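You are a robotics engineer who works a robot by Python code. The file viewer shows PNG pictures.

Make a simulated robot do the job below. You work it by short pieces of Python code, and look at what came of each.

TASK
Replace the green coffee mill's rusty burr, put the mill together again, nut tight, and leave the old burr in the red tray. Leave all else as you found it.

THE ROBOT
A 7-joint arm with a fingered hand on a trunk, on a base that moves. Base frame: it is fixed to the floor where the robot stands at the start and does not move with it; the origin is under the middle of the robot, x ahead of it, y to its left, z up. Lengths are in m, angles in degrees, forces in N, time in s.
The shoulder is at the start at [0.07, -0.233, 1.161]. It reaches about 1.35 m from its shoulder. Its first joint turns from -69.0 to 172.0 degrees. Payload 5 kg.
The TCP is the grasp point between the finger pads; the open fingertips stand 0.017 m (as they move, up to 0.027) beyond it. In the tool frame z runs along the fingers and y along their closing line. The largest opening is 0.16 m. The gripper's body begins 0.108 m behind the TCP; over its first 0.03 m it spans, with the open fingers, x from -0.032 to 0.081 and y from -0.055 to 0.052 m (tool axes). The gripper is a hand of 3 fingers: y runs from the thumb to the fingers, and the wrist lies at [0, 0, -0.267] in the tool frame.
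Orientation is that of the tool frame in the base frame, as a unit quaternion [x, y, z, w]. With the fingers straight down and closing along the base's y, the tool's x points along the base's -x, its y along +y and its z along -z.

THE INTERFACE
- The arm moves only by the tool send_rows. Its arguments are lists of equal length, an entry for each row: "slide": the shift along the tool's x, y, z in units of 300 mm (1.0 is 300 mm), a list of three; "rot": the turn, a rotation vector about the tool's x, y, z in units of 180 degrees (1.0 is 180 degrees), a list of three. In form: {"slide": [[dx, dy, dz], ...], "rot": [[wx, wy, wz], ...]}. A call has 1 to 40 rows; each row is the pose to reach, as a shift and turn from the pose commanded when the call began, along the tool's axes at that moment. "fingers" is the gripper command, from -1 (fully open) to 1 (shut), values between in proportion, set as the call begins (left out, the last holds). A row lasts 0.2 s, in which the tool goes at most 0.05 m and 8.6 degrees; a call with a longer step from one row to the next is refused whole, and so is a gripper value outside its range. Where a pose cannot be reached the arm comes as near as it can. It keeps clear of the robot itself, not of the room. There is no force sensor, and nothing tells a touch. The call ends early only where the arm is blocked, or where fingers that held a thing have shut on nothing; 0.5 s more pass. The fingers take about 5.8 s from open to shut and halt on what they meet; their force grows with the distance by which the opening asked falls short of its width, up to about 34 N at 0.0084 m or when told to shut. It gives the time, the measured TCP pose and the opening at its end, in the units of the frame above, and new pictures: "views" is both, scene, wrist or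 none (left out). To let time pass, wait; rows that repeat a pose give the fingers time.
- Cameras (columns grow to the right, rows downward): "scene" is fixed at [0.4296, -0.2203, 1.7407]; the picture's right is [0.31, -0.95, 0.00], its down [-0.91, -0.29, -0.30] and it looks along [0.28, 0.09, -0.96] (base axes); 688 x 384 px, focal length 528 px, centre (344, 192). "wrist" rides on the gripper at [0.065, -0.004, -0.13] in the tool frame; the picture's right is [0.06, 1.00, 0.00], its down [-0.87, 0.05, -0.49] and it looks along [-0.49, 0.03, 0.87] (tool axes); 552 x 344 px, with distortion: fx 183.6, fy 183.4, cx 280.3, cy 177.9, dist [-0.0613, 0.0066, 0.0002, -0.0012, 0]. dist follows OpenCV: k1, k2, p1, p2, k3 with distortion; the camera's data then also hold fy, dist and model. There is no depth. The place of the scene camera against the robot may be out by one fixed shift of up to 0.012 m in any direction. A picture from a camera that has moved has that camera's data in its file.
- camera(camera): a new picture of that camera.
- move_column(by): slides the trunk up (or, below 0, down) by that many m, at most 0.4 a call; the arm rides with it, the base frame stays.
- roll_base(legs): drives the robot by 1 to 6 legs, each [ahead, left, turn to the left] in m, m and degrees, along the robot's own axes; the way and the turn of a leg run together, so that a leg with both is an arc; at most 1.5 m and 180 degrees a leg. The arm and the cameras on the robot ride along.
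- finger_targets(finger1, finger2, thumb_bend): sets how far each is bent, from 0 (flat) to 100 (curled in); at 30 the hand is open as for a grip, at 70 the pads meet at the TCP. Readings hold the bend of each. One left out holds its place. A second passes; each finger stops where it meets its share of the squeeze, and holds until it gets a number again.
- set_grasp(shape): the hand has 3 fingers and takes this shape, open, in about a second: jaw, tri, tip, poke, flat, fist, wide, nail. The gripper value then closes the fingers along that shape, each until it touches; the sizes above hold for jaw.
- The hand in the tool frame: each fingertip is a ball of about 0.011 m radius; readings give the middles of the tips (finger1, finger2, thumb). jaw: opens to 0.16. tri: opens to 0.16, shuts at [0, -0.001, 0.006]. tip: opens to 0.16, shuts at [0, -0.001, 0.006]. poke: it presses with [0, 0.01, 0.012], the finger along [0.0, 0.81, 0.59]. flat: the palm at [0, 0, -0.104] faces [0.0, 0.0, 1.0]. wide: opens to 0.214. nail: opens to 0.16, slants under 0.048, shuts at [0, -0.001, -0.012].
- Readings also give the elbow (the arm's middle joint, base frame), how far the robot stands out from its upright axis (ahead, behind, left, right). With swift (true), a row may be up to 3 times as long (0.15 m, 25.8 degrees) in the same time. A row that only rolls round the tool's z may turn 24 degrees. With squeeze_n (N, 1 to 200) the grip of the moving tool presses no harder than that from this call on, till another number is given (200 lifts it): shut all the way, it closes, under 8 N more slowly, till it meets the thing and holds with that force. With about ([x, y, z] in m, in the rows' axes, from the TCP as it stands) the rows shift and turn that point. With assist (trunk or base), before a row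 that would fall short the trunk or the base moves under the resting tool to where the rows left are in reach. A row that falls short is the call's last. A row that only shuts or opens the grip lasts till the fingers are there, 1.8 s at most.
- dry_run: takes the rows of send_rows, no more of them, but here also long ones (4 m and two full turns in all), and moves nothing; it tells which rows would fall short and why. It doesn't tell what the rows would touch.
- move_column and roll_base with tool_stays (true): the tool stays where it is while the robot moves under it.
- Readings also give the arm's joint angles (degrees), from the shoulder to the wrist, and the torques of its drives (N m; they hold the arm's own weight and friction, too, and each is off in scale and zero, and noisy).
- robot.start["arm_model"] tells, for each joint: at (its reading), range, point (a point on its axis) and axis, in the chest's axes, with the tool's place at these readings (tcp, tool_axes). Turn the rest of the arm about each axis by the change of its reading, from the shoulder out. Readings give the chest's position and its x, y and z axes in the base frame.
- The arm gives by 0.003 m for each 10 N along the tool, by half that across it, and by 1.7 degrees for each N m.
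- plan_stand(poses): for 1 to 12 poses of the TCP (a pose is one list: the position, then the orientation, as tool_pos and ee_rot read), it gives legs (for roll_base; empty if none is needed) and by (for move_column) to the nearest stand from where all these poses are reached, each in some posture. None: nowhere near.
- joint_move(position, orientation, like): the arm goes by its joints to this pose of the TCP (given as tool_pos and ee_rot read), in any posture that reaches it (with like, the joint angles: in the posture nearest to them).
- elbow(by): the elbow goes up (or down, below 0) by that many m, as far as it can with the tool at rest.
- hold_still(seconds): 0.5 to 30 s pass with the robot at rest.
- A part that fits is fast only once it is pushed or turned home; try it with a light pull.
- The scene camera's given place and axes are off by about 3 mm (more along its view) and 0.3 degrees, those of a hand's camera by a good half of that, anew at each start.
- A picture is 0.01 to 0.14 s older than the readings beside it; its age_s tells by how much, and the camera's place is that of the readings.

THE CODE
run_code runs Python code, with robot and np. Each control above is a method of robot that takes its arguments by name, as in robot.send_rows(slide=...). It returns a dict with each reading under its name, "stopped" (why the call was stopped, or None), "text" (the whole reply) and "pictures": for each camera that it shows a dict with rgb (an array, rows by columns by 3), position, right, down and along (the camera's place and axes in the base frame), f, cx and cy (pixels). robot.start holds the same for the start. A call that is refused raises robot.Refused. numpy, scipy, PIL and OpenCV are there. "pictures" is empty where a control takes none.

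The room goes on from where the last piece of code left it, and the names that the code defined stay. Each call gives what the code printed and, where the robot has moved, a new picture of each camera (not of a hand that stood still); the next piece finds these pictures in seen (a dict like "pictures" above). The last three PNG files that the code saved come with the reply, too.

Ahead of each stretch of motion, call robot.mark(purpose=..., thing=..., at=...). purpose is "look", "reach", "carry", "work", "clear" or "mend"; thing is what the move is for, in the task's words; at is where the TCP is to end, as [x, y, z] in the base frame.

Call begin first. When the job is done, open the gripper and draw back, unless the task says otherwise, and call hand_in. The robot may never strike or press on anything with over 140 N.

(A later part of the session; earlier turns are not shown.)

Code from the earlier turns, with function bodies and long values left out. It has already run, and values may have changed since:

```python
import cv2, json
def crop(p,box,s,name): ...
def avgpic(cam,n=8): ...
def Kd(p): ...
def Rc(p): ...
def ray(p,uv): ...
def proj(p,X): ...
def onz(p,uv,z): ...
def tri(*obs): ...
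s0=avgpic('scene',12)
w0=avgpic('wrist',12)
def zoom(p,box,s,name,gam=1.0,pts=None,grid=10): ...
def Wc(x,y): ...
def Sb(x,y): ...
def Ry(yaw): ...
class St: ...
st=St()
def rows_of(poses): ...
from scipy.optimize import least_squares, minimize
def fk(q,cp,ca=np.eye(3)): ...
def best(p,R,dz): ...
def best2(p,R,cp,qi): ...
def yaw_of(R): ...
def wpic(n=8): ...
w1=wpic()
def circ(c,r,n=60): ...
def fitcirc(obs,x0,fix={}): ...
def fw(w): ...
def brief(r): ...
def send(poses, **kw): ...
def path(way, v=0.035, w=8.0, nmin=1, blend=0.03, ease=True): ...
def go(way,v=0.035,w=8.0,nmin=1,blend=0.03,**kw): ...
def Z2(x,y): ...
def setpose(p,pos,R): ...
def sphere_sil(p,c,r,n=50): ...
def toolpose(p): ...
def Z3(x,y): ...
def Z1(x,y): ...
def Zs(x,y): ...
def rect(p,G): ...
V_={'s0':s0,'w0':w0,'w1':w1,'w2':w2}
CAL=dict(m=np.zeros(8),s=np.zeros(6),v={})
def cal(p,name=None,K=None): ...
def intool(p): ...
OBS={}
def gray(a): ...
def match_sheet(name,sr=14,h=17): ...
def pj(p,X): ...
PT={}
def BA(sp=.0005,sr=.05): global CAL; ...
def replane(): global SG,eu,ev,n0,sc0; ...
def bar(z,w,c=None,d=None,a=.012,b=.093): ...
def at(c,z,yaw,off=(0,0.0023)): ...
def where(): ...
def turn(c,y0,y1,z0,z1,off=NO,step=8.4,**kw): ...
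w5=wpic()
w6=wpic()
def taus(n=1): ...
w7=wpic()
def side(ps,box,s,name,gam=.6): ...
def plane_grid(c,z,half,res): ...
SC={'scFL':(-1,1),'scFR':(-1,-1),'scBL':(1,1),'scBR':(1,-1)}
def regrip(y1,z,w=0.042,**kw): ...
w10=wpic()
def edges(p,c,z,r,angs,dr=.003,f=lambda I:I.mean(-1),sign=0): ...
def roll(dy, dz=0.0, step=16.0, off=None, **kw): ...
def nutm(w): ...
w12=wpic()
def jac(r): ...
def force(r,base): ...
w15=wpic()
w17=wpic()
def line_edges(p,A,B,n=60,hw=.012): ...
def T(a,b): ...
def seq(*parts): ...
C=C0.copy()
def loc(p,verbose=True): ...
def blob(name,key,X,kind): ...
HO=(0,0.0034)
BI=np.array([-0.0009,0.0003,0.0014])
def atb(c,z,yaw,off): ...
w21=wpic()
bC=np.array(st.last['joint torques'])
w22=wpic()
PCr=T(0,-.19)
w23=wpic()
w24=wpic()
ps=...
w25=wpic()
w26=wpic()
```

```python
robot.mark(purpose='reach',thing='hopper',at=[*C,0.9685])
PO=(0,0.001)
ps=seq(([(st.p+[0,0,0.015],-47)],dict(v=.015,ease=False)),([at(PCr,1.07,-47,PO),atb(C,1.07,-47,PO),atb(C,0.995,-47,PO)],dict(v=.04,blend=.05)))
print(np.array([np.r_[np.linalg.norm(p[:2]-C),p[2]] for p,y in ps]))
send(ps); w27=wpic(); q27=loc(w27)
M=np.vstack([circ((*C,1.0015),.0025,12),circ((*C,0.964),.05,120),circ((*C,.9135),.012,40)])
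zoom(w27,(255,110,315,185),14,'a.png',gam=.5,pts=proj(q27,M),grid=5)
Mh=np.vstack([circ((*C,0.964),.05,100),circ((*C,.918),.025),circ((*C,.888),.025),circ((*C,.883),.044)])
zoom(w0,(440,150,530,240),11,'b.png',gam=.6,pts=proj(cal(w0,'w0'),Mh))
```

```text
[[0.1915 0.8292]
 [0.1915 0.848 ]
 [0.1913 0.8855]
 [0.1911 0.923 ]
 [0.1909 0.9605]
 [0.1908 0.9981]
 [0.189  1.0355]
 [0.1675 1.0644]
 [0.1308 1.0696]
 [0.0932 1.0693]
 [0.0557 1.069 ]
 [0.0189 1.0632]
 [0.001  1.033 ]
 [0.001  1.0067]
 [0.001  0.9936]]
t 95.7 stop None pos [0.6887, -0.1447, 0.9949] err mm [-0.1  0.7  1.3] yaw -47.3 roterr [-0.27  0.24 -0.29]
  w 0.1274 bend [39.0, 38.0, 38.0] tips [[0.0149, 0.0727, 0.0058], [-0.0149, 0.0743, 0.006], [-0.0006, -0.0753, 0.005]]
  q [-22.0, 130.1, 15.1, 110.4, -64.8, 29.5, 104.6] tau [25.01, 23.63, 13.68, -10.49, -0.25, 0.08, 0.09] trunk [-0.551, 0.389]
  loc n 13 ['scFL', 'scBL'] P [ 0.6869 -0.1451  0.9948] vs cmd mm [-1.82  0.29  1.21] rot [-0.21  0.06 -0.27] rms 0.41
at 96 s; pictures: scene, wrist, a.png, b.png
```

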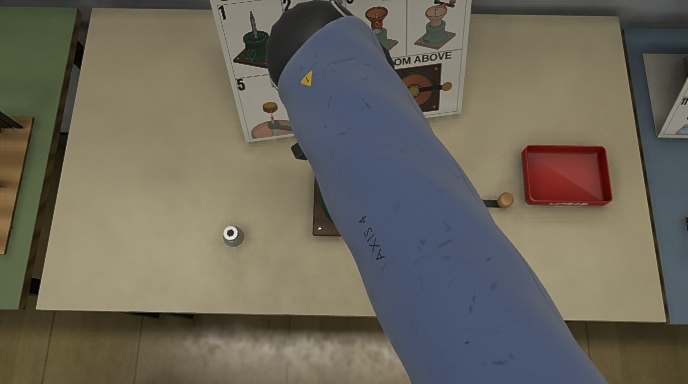

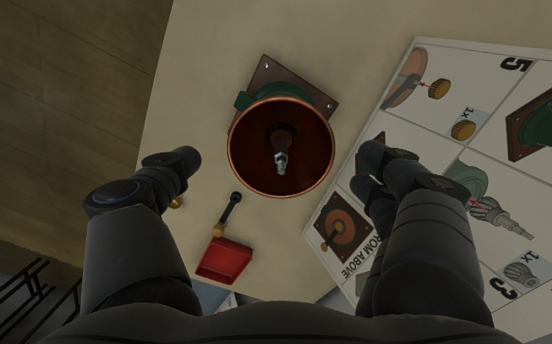

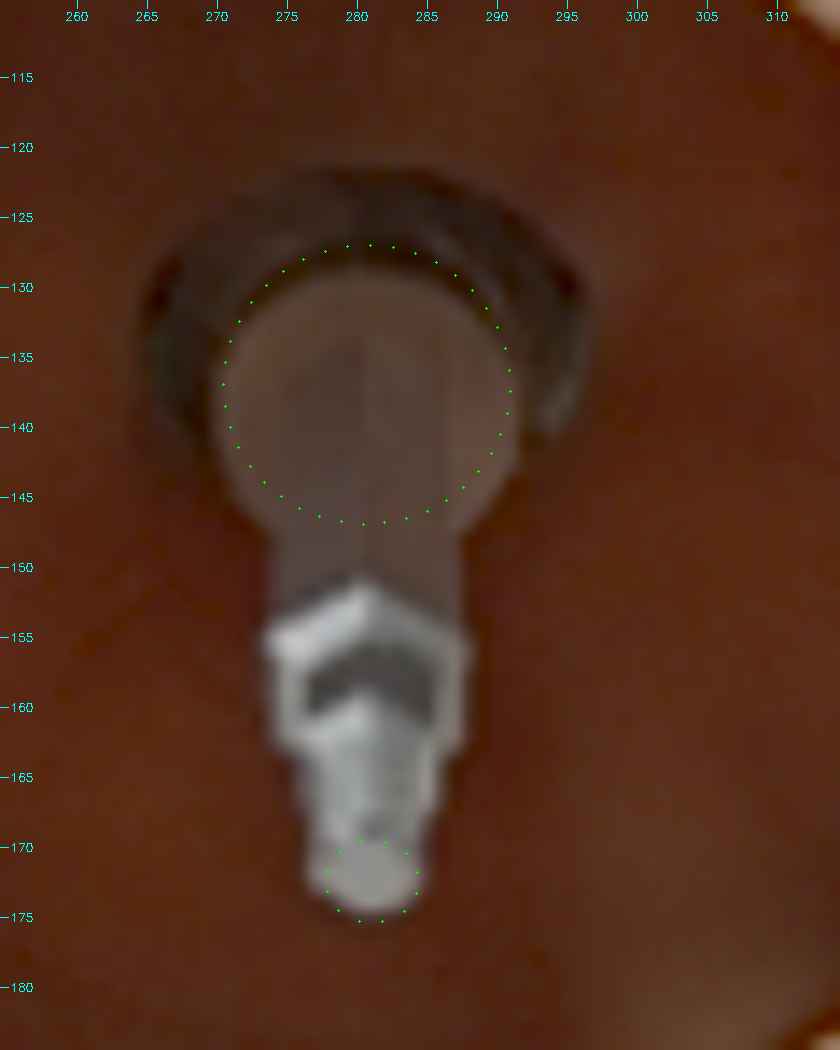

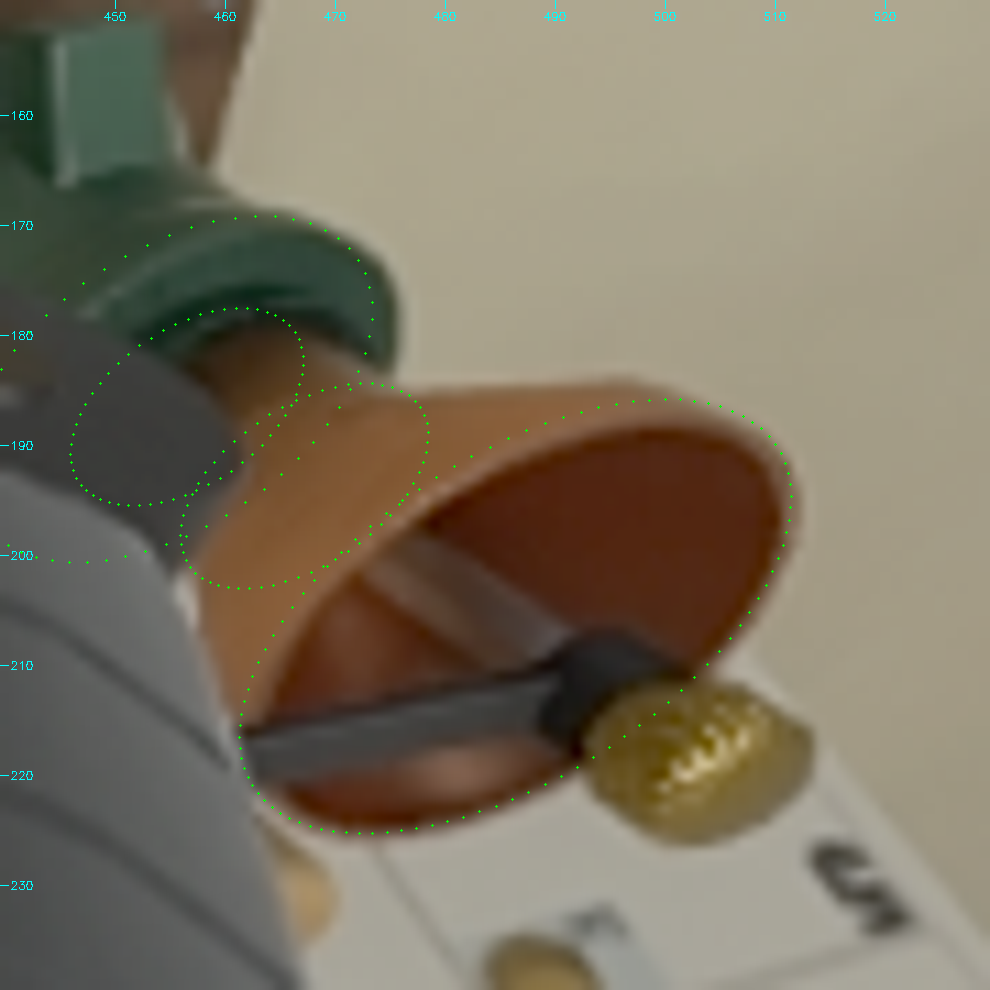

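```python
BI=np.array([-0.0011,0.0002,0.0015])
go([atb(C,0.967,-47,PO)],v=.015,fingers=fw(0.115)); w28=wpic(); q28=loc(w28); bH=np.array(st.last['joint torques'])
send([(st.p,st.yaw)]*2,fingers=1,squeeze_n=20); w29=wpic(); q29=loc(w29); force(st.last,bH)
hop_cmd=st.p.copy(); PH=T(-.11,-.14)
robot.mark(purpose='carry',thing='hopper (off the mill, onto the table)',at=[*PH,0.88])
go([(st.p+[0,0,0.005],-47)],v=.003); force(st.last,bH); w30=wpic(); q30=loc(w30)
side([w29,w30],(190,70,370,230),4,'a.png',gam=.5)
```

```text
t 96.6 stop None pos [0.6899, -0.1443, 0.9673] err mm [0.9 1.  1.8] yaw -47.3 roterr [-0.16  0.2  -0.29]
  w 0.1145 bend [42.0, 42.0, 41.0] tips [[0.0148, 0.0667, 0.0061], [-0.0152, 0.0675, 0.0053], [-0.0001, -0.0689, 0.0052]]
  q [-24.0, 129.1, 14.9, 111.0, -63.2, 27.3, 105.3] tau [24.57, 23.71, 13.22, -9.71, -0.25, 0.11, 0.12] trunk [-0.551, 0.389]
  loc n 12 ['scFL', 'scBL'] P [ 0.6877 -0.1454  0.9668] vs cmd mm [-1.31 -0.14  1.26] rot [-0.14  0.08 -0.19] rms 0.46
t 98.3 stop None pos [0.69, -0.1444, 0.967] err mm [1.  0.9 1.5] yaw -47.3 roterr [-0.16  0.2  -0.29]
  w 0.089 bend [49.0, 49.0, 47.0] tips [[0.0154, 0.0529, 0.0064], [-0.015, 0.0541, 0.0061], [-0.0005, -0.0594, 0.0049]]
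  q [-24.0, 129.1, 14.9, 111.0, -63.2, 27.2, 105.3] tau [24.75, 23.73, 13.25, -10.55, -0.38, 0.03, 0.07] trunk [-0.551, 0.389]
  loc n 10 ['scFL', 'scBL'] P [ 0.6877 -0.1454  0.9668] vs cmd mm [-1.23 -0.14  1.27] rot [-0.11  0.04 -0.22] rms 0.44
  force on thing [ 0.1 -0.5  0.7]
t 99.1 stop None pos [0.6891, -0.144, 0.971] err mm [0.1 1.3 0.5] yaw -47.3 roterr [-0.05 -0.11 -0.29]
  w 0.089 bend [49.0, 49.0, 47.0] tips [[0.0154, 0.0529, 0.0064], [-0.015, 0.0541, 0.0061], [-0.0005, -0.0594, 0.0049]]
  q [-23.6, 129.2, 14.9, 110.9, -63.4, 27.6, 105.2] tau [25.21, 24.83, 14.12, -10.85, -0.38, 0.26, 0.11] trunk [-0.551, 0.389]
  force on thing [-0.6 -0.1  2.6]
  loc n 10 ['scFL', 'scBL'] P [ 0.6881 -0.1455  0.972 ] vs cmd mm [-0.87 -0.24  1.52] rot [-0.11  0.06 -0.2 ] rms 0.47
at 99 s; pictures: scene, wrist, a.png
```

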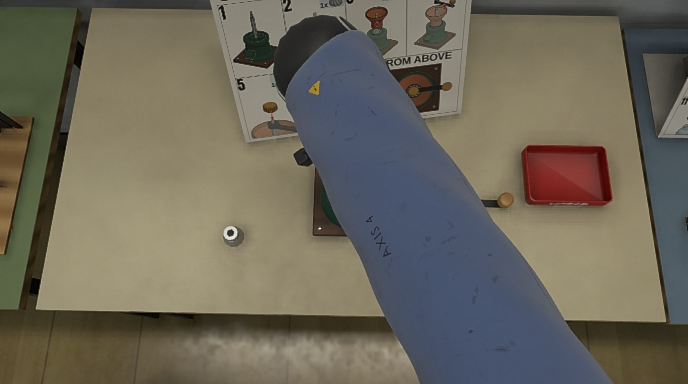

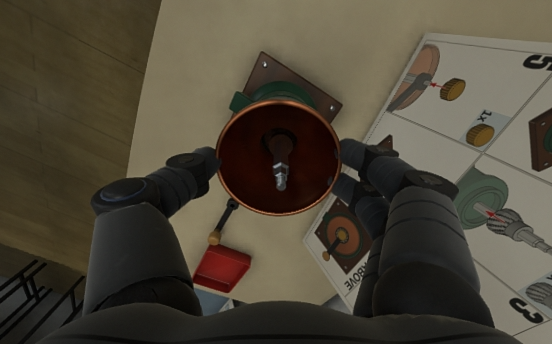

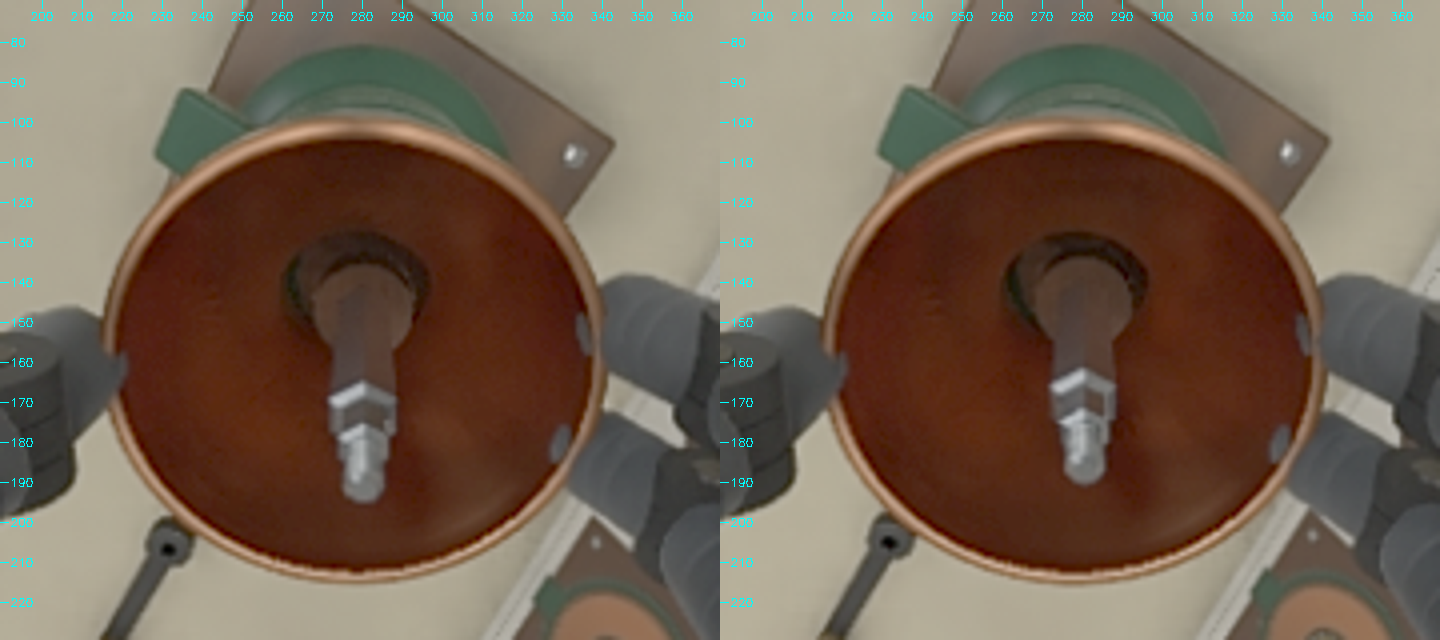

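```python
PO2=(0,-0.0008)
ps=seq(([atb(C,1.01,-47,PO2)],dict(v=.015,ease=False)),([atb(C,1.09,-47,PO2)],dict(v=.03,ease=False)),([atb(C,1.115,-47,PO2),at(PH,1.115,-47,PO2),at(PH,0.897,-47,PO2)],dict(v=.03,blend=.05)))
print(np.array([np.r_[np.linalg.norm(p[:2]-C),p[2]] for p,y in ps]).T)
send(ps,dry=True)
send(ps); w31=wpic(); q31=loc(w31); s3=avgpic('scene'); b=np.array(st.last['joint torques'])
zoom(s3,(310,150,400,240),11,'a.png',gam=.6)
```

```text
[[0.0009 0.0012 0.0017 0.0017 0.0017 0.0017 0.0016 0.0253 0.0543 0.0834
  0.1126 0.1416 0.1667 0.1768 0.1773 0.1773 0.1773 0.1773 0.1773 0.1773
  0.1773]
 [0.9832 0.9958 1.0085 1.0352 1.0618 1.0885 1.103  1.1128 1.114  1.1142
  1.1145 1.1133 1.1    1.0732 1.0441 1.015  0.9858 0.9567 0.9276 0.9072
  0.897 ]]
every row is in reach
fingertips at the last pose, as now bent (base frame): [[0.652, -0.262, 0.893], [0.673, -0.283, 0.893], [0.581, -0.349, 0.894]]
t 103.6 stop None pos [0.623, -0.3084, 0.8983] err mm [-0.5  0.9  1.3] yaw -47.3 roterr [-0.15 -0.06 -0.29]
  w 0.0889 bend [49.0, 49.0, 47.0] tips [[0.0154, 0.0529, 0.0064], [-0.0152, 0.0533, 0.0063], [-0.0005, -0.0594, 0.0049]]
  q [-5.9, 118.8, -9.5, 112.9, -64.2, 19.9, 90.7] tau [18.0, 33.24, 14.6, -7.74, -0.25, 0.16, 0.2] trunk [-0.551, 0.389]
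  loc n 1 [] P [ 0.6229 -0.3092  0.8955] vs cmd mm [-0.55  0.17 -1.47] rot [-0.06  0.11 -0.2 ] rms 1.02
at 104 s; pictures: scene, wrist, a.png
```

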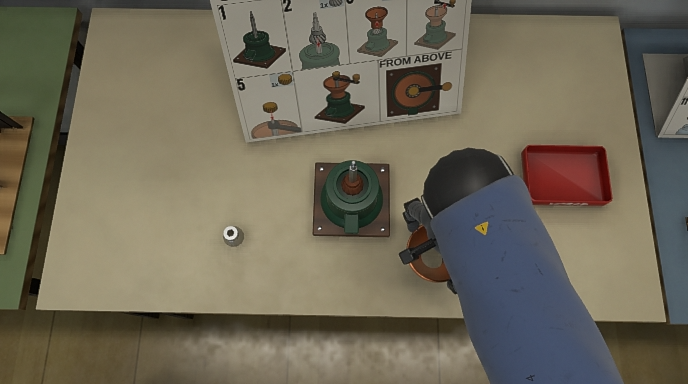

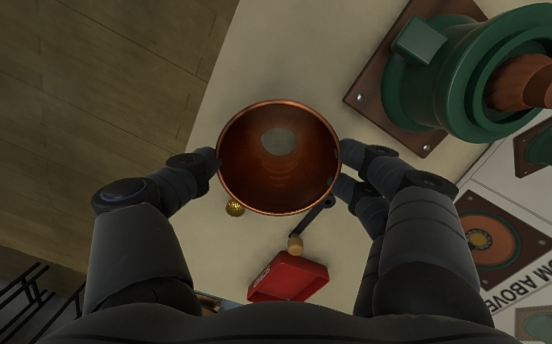

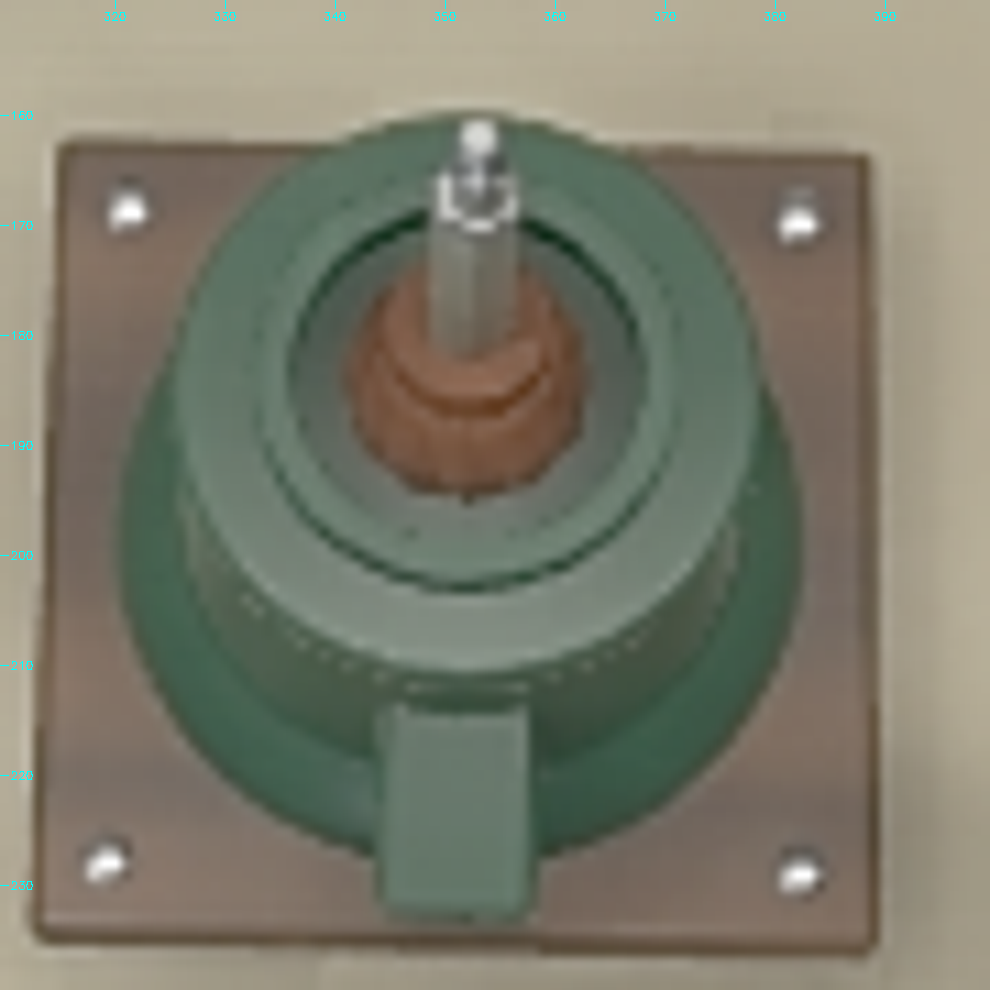

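```python
V_['t']=w31; CAL['v']['t']=np.zeros(6)
q=cal(w31); print(q['P'],[blob('t',k,PT[k],'screw')for k in('scFR','scBR')],PT['scFR'],PT['scBR']); del V_['t']
for k in [k for k in OBS if k[0]=='t']: del OBS[k]
Mm=np.vstack([circ((*C,.920),.012),circ((*C,.888),.019),circ((*C,.888),.0275),circ((*C,.895),.0275),circ((*C,.889),.044,100),[PT[k] for k in SC]])
zoom(w31,(340,0,552,165),6,'a.png',gam=.6,pts=proj(q,Mm))
zoom(s3,(320,155,385,215),16,'b.png',gam=.6,pts=proj(cal(s3),Mm))
```

```text
[ 0.6232 -0.309   0.8978] [array([ 0.653 , -0.2145,  0.8105]), array([ 0.7633, -0.1812,  0.8105])] [ 0.6499 -0.2156  0.8105] [ 0.7598 -0.1831  0.8105]
at 104 s; pictures: a.png, b.png
```

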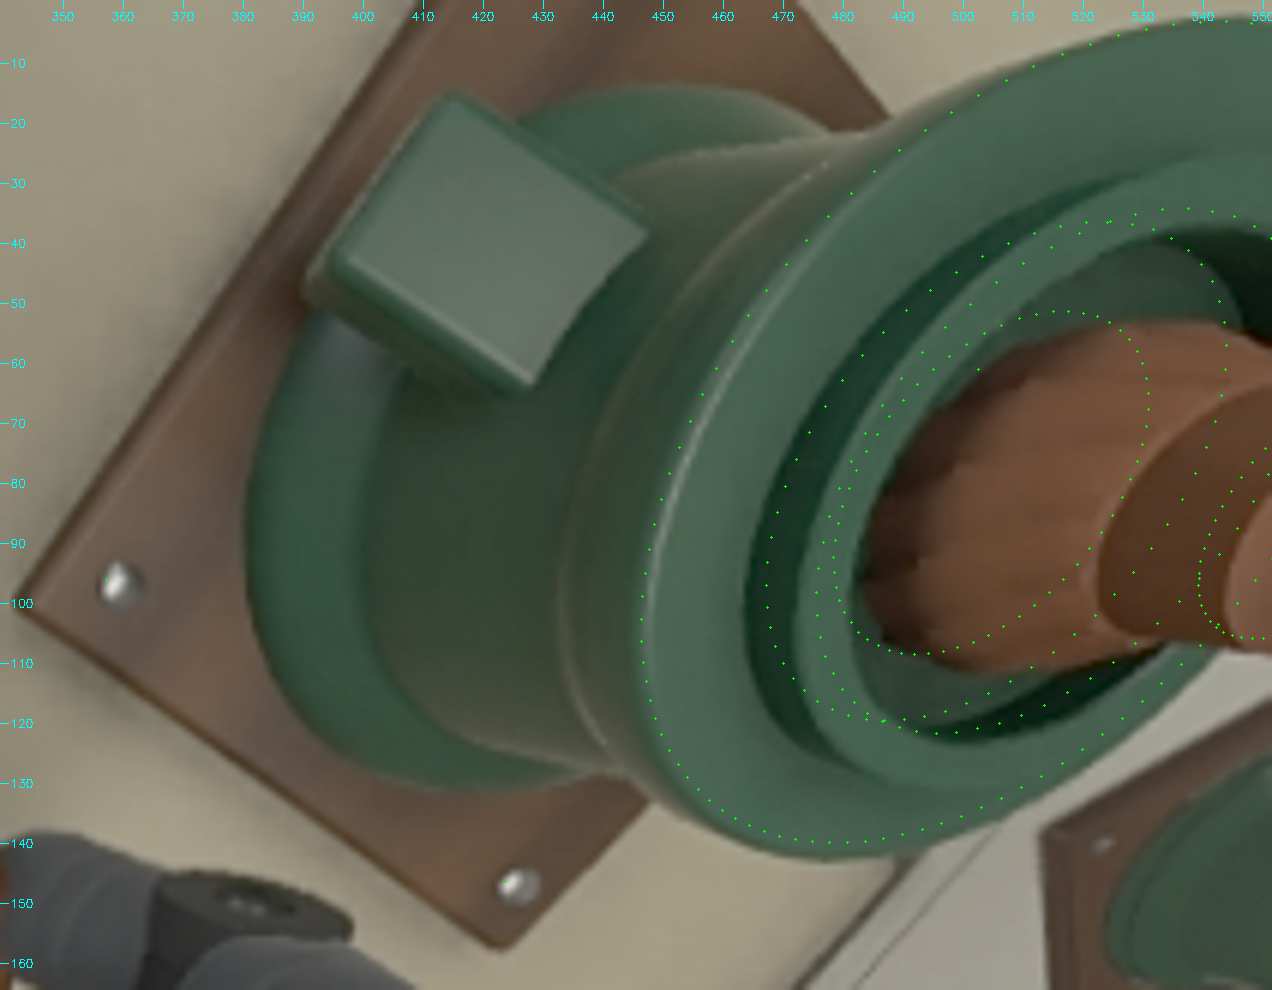

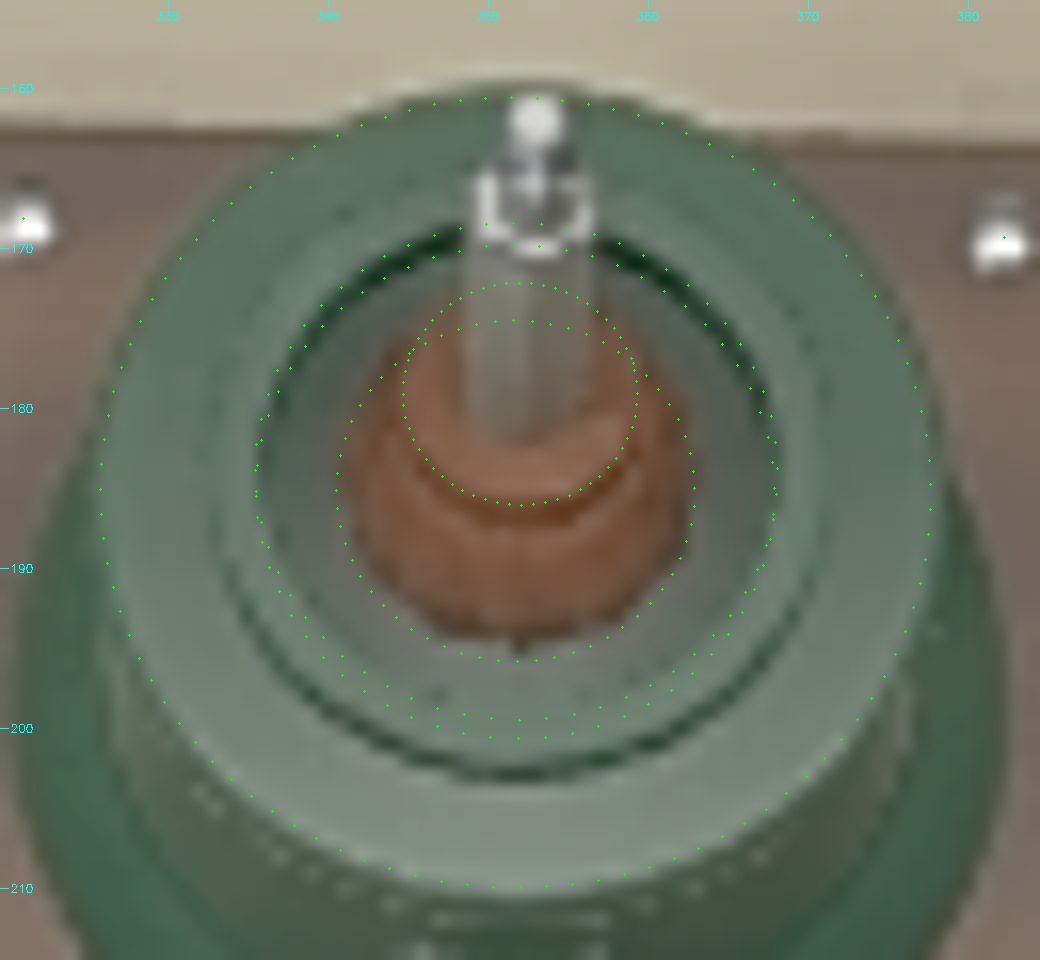

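```python
go([at(PH,0.8742,-47,PO2)],v=.007); F=force(st.last,b); where()
```

```text
t 105.0 stop None pos [0.6241, -0.3085, 0.8764] err mm [0.6 0.8 2.2] yaw -47.3 roterr [-0.15 -0.06 -0.29]
  w 0.0889 bend [49.0, 49.0, 47.0] tips [[0.0154, 0.0529, 0.0064], [-0.0152, 0.0533, 0.0063], [-0.0005, -0.0594, 0.0049]]
  q [-7.6, 118.0, -9.7, 112.9, -62.9, 18.3, 91.0] tau [17.1, 32.36, 14.12, -6.58, -0.33, 0.3, 0.17] trunk [-0.551, 0.389]
  force on thing [-0.6  0.3 -1.6]
  cam-based [ 0.6217 -0.3094  0.8768] err mm [-1.73 -0.07  2.62] yaw -47.23 roterr [-0.13  0.1  -0.23]
at 105 s; pictures: scene, wrist
```

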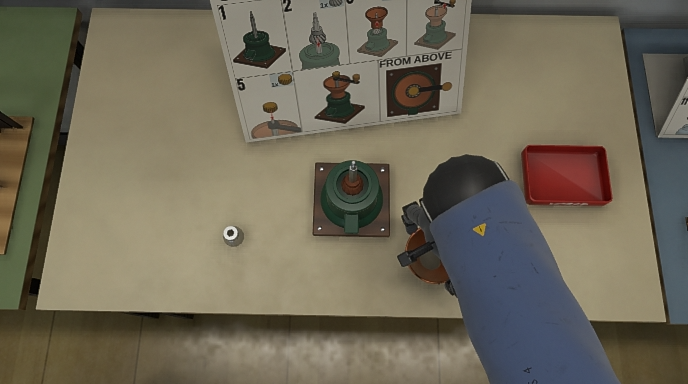

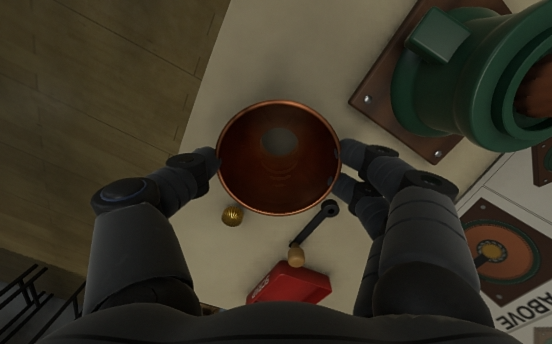

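```python
hop_tab=st.p.copy()
robot.mark(purpose='clear',thing='hopper',at=[*PH,0.91])
send([(st.p,-47)]*3,fingers=fw(0.116)); w32=wpic()
go([(st.p+[0,0,0.035],-47)],v=.02)
robot.mark(purpose='reach',thing='rusty burr',at=[*C,0.922])
BO=(0,0.003)
ps=seq(([at(PH,1.06,-47,PO2),atb(C,1.06,-47,BO),atb(C,1.0,-47,BO)],dict(v=.032,blend=.05)),([atb(C,0.922,-47,BO)],dict(v=.025)))
print(np.array([np.r_[np.linalg.norm(p[:2]-C),p[2]] for p,y in ps]).T)
send(ps,fingers=fw(0.038)); w33=wpic(); q33=loc(w33); bB=np.array(st.last['joint torques'])
Mm=np.vstack([circ((*C,.9215),.012),circ((*C,.8955),.0265),circ((*C,1.0015),.0025,12)])
zoom(w33,(220,110,340,250),7,'a.png',gam=.6,pts=proj(q33,Mm))
```

```text
t 106.7 stop None pos [0.6233, -0.31, 0.8767] err mm [-0.2 -0.7  2.5] yaw -47.3 roterr [-0.05 -0.11 -0.29]
  w 0.1142 bend [41.0, 41.0, 42.0] tips [[0.0153, 0.0679, 0.0055], [-0.0151, 0.0683, 0.0059], [-0.0003, -0.0704, 0.005]]
  q [-7.6, 117.9, -9.7, 112.9, -62.8, 18.2, 91.0] tau [16.33, 33.16, 14.01, -6.89, -0.34, 0.23, 0.07] trunk [-0.551, 0.389]
t 107.6 stop None pos [0.6235, -0.3096, 0.9103] err mm [ 0.  -0.3  1.1] yaw -47.3 roterr [-0.05 -0.11 -0.29]
  w 0.1142 bend [41.0, 41.0, 42.0] tips [[0.0153, 0.0679, 0.0055], [-0.0151, 0.0683, 0.0059], [-0.0003, -0.0704, 0.005]]
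  q [-5.0, 119.5, -9.6, 112.8, -64.5, 20.9, 90.6] tau [16.3, 32.55, 14.3, -7.81, -0.41, 0.28, 0.13] trunk [-0.551, 0.389]
[[0.1773 0.1773 0.1773 0.1769 0.1671 0.1408 0.1102 0.0797 0.0491 0.0192
  0.0025 0.0025 0.0025 0.0025 0.0025 0.0025 0.0025 0.0025]
 [0.9245 0.9551 0.9856 1.0162 1.0445 1.0585 1.0594 1.0592 1.0588 1.0536
  1.0306 1.0092 0.9985 0.9875 0.9655 0.9436 0.9282 0.9205]]
t 111.6 stop None pos [0.687, -0.1453, 0.9224] err mm [-0.5  1.3  1.9] yaw -47.3 roterr [-0.15 -0.06 -0.29]
  w 0.0378 bend [61.0, 61.0, 60.0] tips [[0.0154, 0.0289, 0.0058], [-0.0156, 0.0291, 0.0059], [-0.0007, -0.0318, 0.0046]]
  q [-26.4, 129.8, 11.8, 112.2, -57.6, 24.5, 107.2] tau [25.52, 22.88, 12.89, -9.37, -0.27, 0.08, 0.14] trunk [-0.551, 0.389]
  loc n 8 ['scFL', 'scFR', 'scBL'] P [ 0.6863 -0.1466  0.9224] vs cmd mm [-1.17  0.05  1.94] rot [-0.13  0.11 -0.2 ] rms 1.21
at 112 s; pictures: scene, wrist, a.png
```

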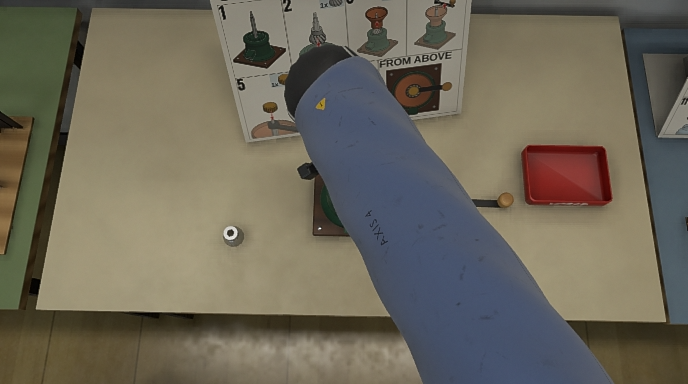

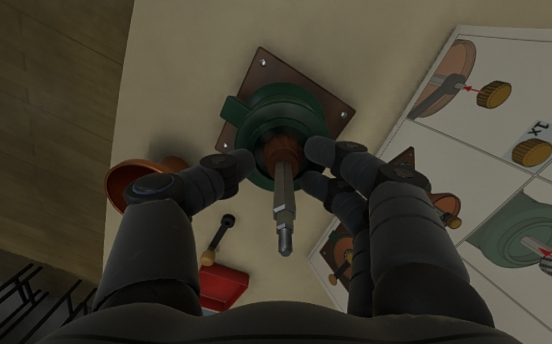

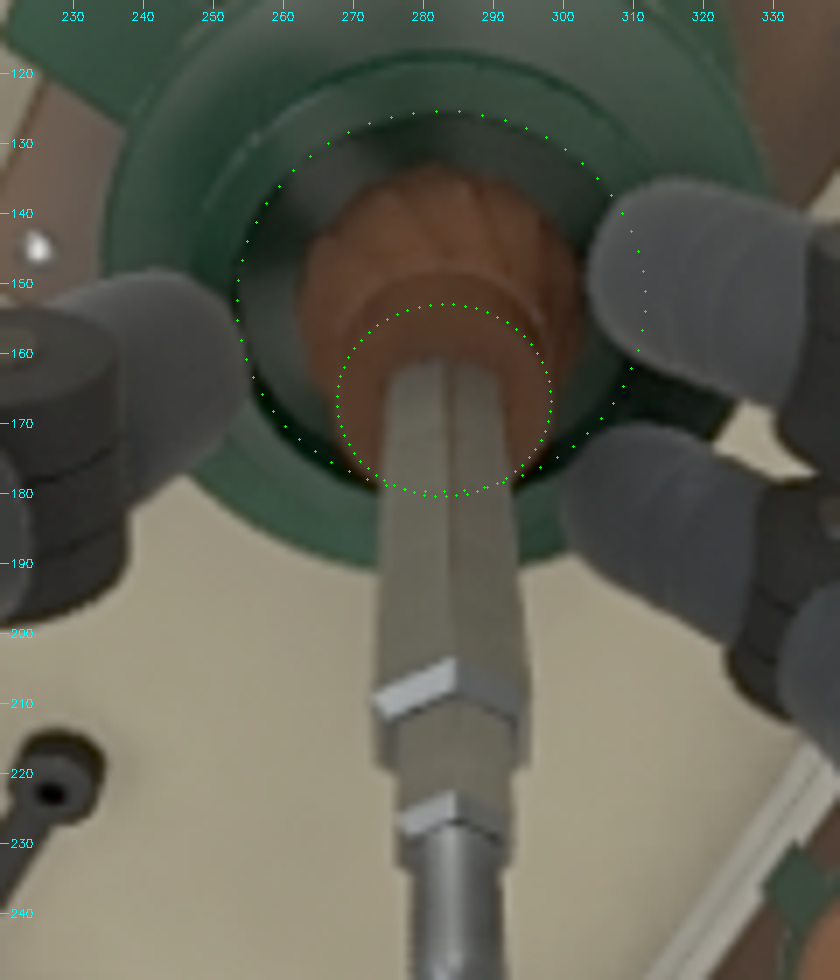

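```python
send([(st.p,st.yaw)]*2,fingers=1,squeeze_n=20); w34=wpic(); q34=loc(w34); force(st.last,bB)
burr_cmd=st.p.copy()
cs=cal(s0); TRC=np.mean([onz(cs,uv,.8295) for uv in ((527,204),(612,205),(606,146),(522.5,145))],0); print('tray',TRC)
robot.mark(purpose='carry',thing='rusty burr (to the red tray)',at=[*TRC[:2],0.835])
go([(st.p+[0,0,0.008],-47)],v=.004); force(st.last,bB); w35=wpic(); q35=loc(w35)
side([w34,w35],(235,115,335,265),7,'a.png',gam=.5)
def hexp(c,z,af,ang,n=5):
    v=np.array([[c[0]+af/np.sqrt(3)*np.cos(a),c[1]+af/np.sqrt(3)*np.sin(a),z] for a in np.radians(ang+60*np.arange(7))])
    return np.vstack([v[i]+(v[i+1]-v[i])*t for i in range(6) for t in np.arange(n)/n])
SP=np.vstack([hexp(C,.978,.011,16.5),hexp(C,.9895,.0075,16.5),circ((*C,1.0015),.0025,16)])
zoom(w33,(265,195,305,262),15,'b.png',gam=.7,pts=proj(q33,SP),grid=5)
```

```text
t 113.1 stop None pos [0.6879, -0.145, 0.9229] err mm [0.4 1.6 2.4] yaw -47.2 roterr [ 0.06 -0.15 -0.18]
  w 0.0151 bend [67.0, 66.0, 66.0] tips [[0.015, 0.0169, 0.0061], [-0.0145, 0.0184, 0.0064], [0.0, -0.0176, 0.0039]]
  q [-26.3, 129.6, 11.8, 112.2, -57.5, 24.3, 107.2] tau [24.44, 23.3, 11.33, -7.76, -0.96, 0.25, 0.15] trunk [-0.551, 0.389]
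  loc n 8 ['scFL', 'scFR', 'scBL'] P [ 0.6867 -0.1458  0.9228] vs cmd mm [-0.77  0.89  2.33] rot [ 0.06 -0.09 -0.23] rms 0.66
  force on thing [-1.7 -1.4 -1.2]
tray [ 0.8457 -0.5075  0.8295]
t 113.9 stop None pos [0.6876, -0.1456, 0.9283] err mm [ 0.1  1.  -0.2] yaw -47.2 roterr [ 0.21 -0.09 -0.18]
  w 0.0144 bend [67.0, 67.0, 66.0] tips [[0.0146, 0.0157, 0.0064], [-0.0154, 0.0169, 0.0061], [0.0, -0.0176, 0.0039]]
  q [-25.6, 129.6, 11.7, 112.3, -57.8, 24.8, 107.1] tau [26.62, 24.99, 13.19, -10.99, -1.19, 0.24, 0.05] trunk [-0.551, 0.389]
  force on thing [-1.8 -2.1  4.7]
  loc n 8 ['scFL', 'scFR', 'scBL'] P [ 0.686  -0.1463  0.9281] vs cmd mm [-1.48  0.37 -0.45] rot [ 0.25 -0.21 -0.24] rms 0.55
at 114 s; pictures: scene, wrist, a.png, b.png
```

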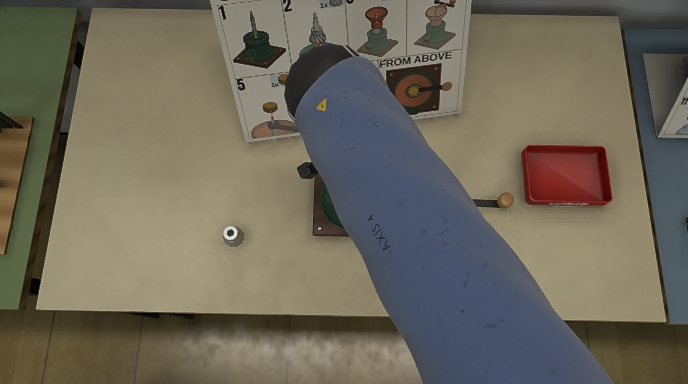

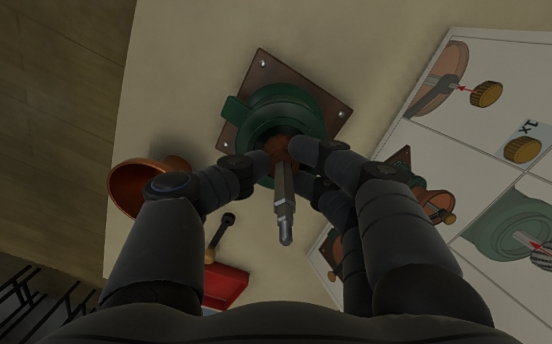

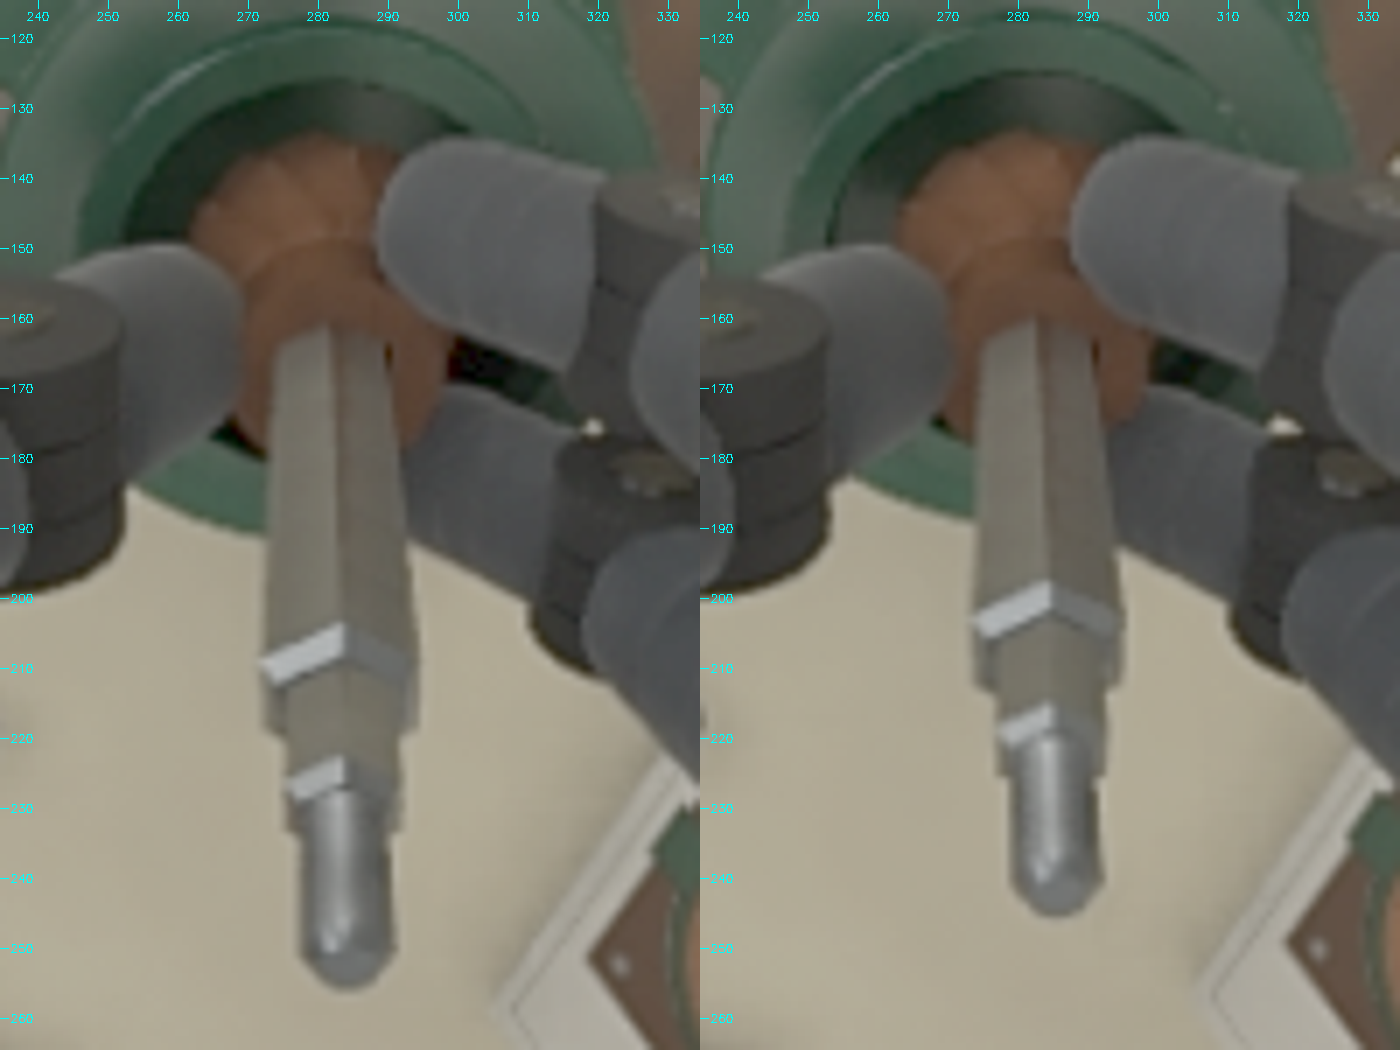

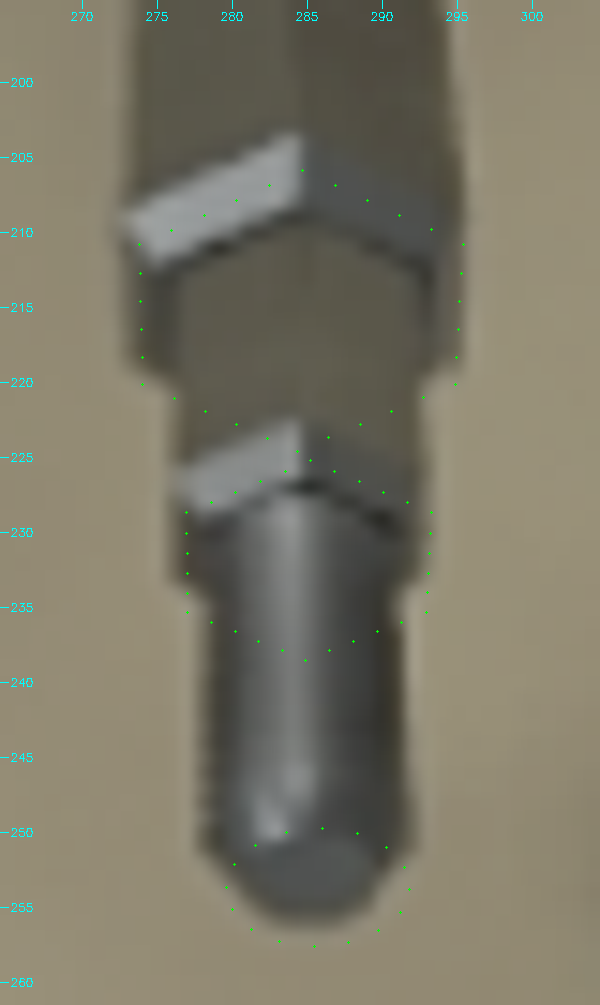

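```python
p0=st.p+[0.0004,0.0005,0]
ps=seq(([(np.r_[p0[:2],1.012],-47)],dict(v=.012,ease=False)),([(np.r_[p0[:2],1.04],-47)],dict(v=.02,ease=False)),
       ([(np.r_[p0[:2],1.065],-47),at(T(0.01,-.25),1.04,-47,BO),at(TRC[:2],0.93,-47,BO),at(TRC[:2],0.842,-47,BO)],dict(v=.04,blend=.06)))
send(ps,dry=True)
send(ps); w36=wpic(); where(); b=np.array(st.last['joint torques'])
```

```text
every row is in reach
fingertips at the last pose, as now bent (base frame): [[0.845, -0.487, 0.838], [0.867, -0.508, 0.838], [0.831, -0.521, 0.84]]
t 119.1 stop None pos [0.8428, -0.5095, 0.8424] err mm [-0.7  0.1  0.4] yaw -47.2 roterr [-0.06  0.15 -0.18]
  w 0.0149 bend [68.0, 67.0, 66.0] tips [[0.0149, 0.0153, 0.0057], [-0.0154, 0.0169, 0.0061], [0.0, -0.0176, 0.0039]]
  q [-46.3, 125.4, 1.0, 63.6, -51.4, 42.1, 69.1] tau [30.79, 26.45, 8.37, -15.79, -0.29, 0.17, 0.09] trunk [-0.551, 0.389]
  cam-based [ 0.8412 -0.509   0.8438] err mm [-2.3   0.53  1.85] yaw -47.26 roterr [-0.09  0.03 -0.26]
at 119 s; pictures: scene, wrist
```

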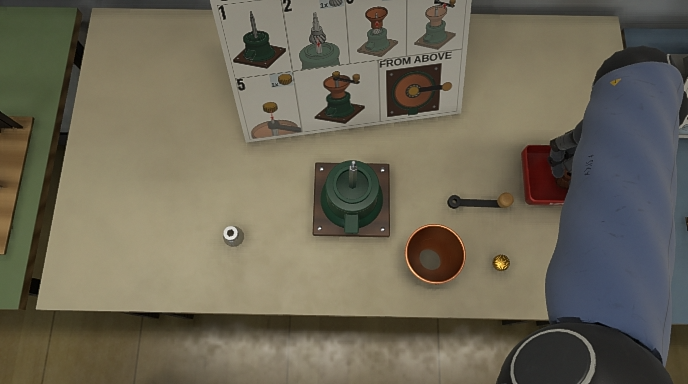

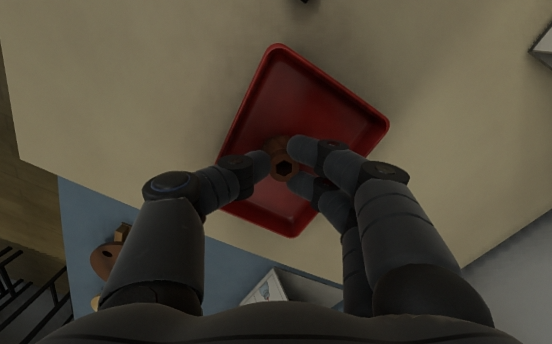

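```python
go([at(TRC[:2],0.8335,-47,BO)],v=.004); force(st.last,b); where()
s4=avgpic('scene')
def fithex(q,c,z,af0,half=.0095,show=None,ang0=None,rmax=None):
    # fit a dark hexagon on a lighter face, in the picture's own pixels
    uv0=pj(q,np.array([[*c,z]]))[0]; R_=18
    us,vs=np.meshgrid(np.arange(int(uv0[0])-R_,int(uv0[0])+R_+1),np.arange(max(0,int(uv0[1])-R_),int(uv0[1])+R_+1))
    K,d=Kd(q)
    def back(u,v):
        n=cv2.undistortPointsIter(np.c_[u.ravel(),v.ravel()].astype(float)[:,None],K,d,None,None,(3,50,1e-9))[:,0]
        D=np.c_[n,np.ones(len(n))]@Rc(q).T; return (q['position']+D*((z-q['position'][2])/D[:,2])[:,None])[:,:2]
    X=back(us,vs); m=np.linalg.norm(X-c,axis=1)<half; X=X[m]; g=q['rgbf'].mean(2)[vs,us].ravel()[m]
    px=np.sqrt(np.pi*half**2/m.sum())
    def res(x):
        a=np.radians(x[3]+30+60*np.arange(6)); dd=((X-c)*1000-x[:2])@np.array([np.cos(a),np.sin(a)])-x[2]/2
        ins=np.prod(1/(1+np.exp(np.clip(dd/(px*280),-30,30))),axis=1); return x[4]*ins+x[5]*(1-ins)-g
    rs=[least_squares(res,[0,0,af0*1000,a0,g.min(),g.max()],loss='soft_l1',f_scale=3) for a0 in (0,20,40)]
    r=min(rs,key=lambda r:r.cost); return np.array(c)+r.x[:2]/1000,r.x[2],r.x[3]%60,np.sqrt(np.mean(r.fun**2))
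for n,q in dict(w1=cal(w1,'w1'),w5=cal(w5,'w5'),w6=cal(w6,'w6'),w7=cal(w7,'w7'),w10=loc(w10,0),w12=loc(w12,0),w15=loc(w15,0),w17=loc(w17,0),s=cal(s4)).items():
    print(n,fithex(q,PT['burr'][:2],.8315,.012))
print('old burr in tool',fithex(intool(w36),(0,.003),.001,.012))
```

```text
t 120.1 stop None pos [0.8435, -0.508, 0.839] err mm [0.  1.6 5.5] yaw -47.1 roterr [ 0.06 -0.15 -0.13]
  w 0.0154 bend [68.0, 67.0, 66.0] tips [[0.0149, 0.0153, 0.0057], [-0.0154, 0.0169, 0.0061], [0.0, -0.0176, 0.0039]]
  q [-46.6, 125.0, 1.4, 63.7, -50.9, 41.5, 69.3] tau [26.39, 24.16, 7.46, -10.47, -0.58, 0.93, 0.07] trunk [-0.551, 0.389]
  force on thing [-2.   2.4 -7. ]
  cam-based [ 0.8427 -0.509   0.8383] err mm [-0.83  0.6   4.84] yaw -47.18 roterr [-0.09 -0.33 -0.18]
w1 (array([0.5576, 0.0385]), np.float64(12.670332651962765), np.float64(4.6593776653838574), np.float64(4.679564488727488))
w5 (array([0.5575, 0.0384]), np.float64(12.440657534921629), np.float64(1.861912044344546), np.float64(3.8847743275107836))
w6 (array([0.5577, 0.0384]), np.float64(12.060395767845927), np.float64(2.558693661131123), np.float64(6.254161266811026))
w7 (array([0.5577, 0.0384]), np.float64(12.12952131643398), np.float64(6.884304797672451), np.float64(6.779268216821569))
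w10 (array([0.5577, 0.0384]), np.float64(12.284861301635779), np.float64(3.2340883967299163), np.float64(5.896890227322708))
w12 (array([0.5575, 0.0384]), np.float64(12.245864718694296), np.float64(3.77170709592351), np.float64(5.858943281178001))
w15 (array([0.5577, 0.0385]), np.float64(12.34390800243666), np.float64(3.54448836534777), np.float64(5.790275862657946))
w17 (array([0.5575, 0.0384]), np.float64(12.24105989925151), np.float64(2.5447377843332473), np.float64(6.512143413588129))
s (array([0.5576, 0.0383]), np.float64(12.077086998889168), np.float64(1.9619859870959322), np.float64(11.167812191001731))
old burr in tool (array([-0.0005,  0.0036]), np.float64(12.491566903954581), np.float64(53.38053450904517), np.float64(2.217891361237842))
at 120 s; pictures: scene, wrist
```

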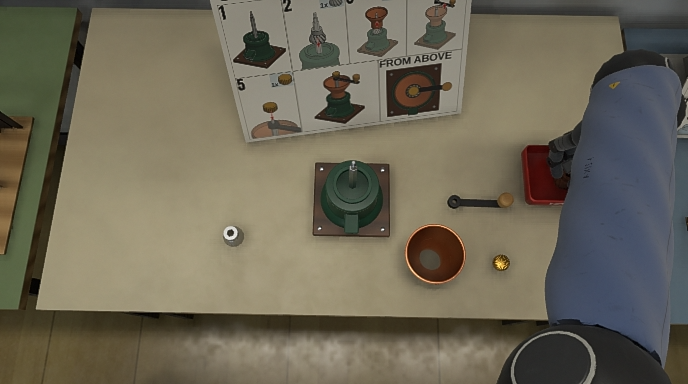

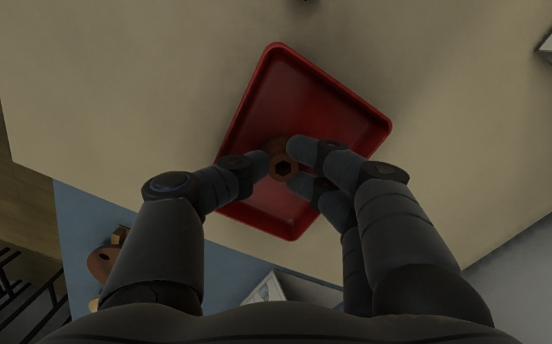

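```python
robot.mark(purpose='clear',thing='rusty burr',at=[*TRC[:2],0.87])
send([(st.p+[0,0,.002],-47)]*3,fingers=fw(0.04)); w37=wpic()
NB=np.array([0.5576,0.0384])
robot.mark(purpose='reach',thing='new burr',at=[*NB,0.832])
ps=seq(([(st.p+[0,0,0.02],-47)],dict(v=.012,ease=False)),([at(TRC[:2],0.93,-47,BO),at(T(0,-.16),1.06,-52,BO),at(T(-.05,.12),1.06,-58,BO),atb(NB,0.99,-60.3,BO),atb(NB,0.86,-60.3,BO)],dict(v=.045,blend=.06)))
send(ps,dry=True); send(ps); w38=wpic(); where()
q=cal(w38); print(fithex(q,NB,.8315,.012))
side([w37,w38],(220,110,340,220),6,'a.png',gam=.6)
```

```text
t 121.1 stop None pos [0.8438, -0.5087, 0.8376] err mm [0.3 0.9 2.1] yaw -47.3 roterr [-0.11  0.05 -0.29]
  w 0.0398 bend [61.0, 61.0, 60.0] tips [[0.015, 0.0282, 0.0064], [-0.0151, 0.0289, 0.0055], [-0.0002, -0.0312, 0.0032]]
  q [-46.7, 125.1, 1.4, 63.7, -51.0, 41.6, 69.3] tau [29.41, 26.56, 8.19, -15.68, -0.32, 0.28, 0.19] trunk [-0.551, 0.389]
every row is in reach
fingertips at the last pose, as now bent (base frame): [[0.573, 0.064, 0.854], [0.589, 0.039, 0.854], [0.529, 0.021, 0.856]]
t 126.3 stop None pos [0.5555, 0.0381, 0.86] err mm [-0.6  1.4  1.5] yaw -60.3 roterr [-0.12  0.47  0.04]
  w 0.0408 bend [60.0, 60.0, 60.0] tips [[0.0144, 0.0304, 0.0053], [-0.0152, 0.0297, 0.0062], [0.0002, -0.0327, 0.0048]]
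  q [-39.4, 134.8, 29.7, 131.2, -54.5, 13.1, 148.9] tau [26.39, 14.36, 11.47, -5.78, -0.23, 0.08, 0.12] trunk [-0.551, 0.389]
  cam-based [0.5558 0.0365 0.8612] err mm [-0.26 -0.2   2.7 ] yaw -60.22 roterr [-0.2   0.14  0.08]
(array([0.5581, 0.0373]), np.float64(12.389974706114666), np.float64(2.6956256191398014), np.float64(8.5020890797929))
at 126 s; pictures: scene, wrist, a.png
```

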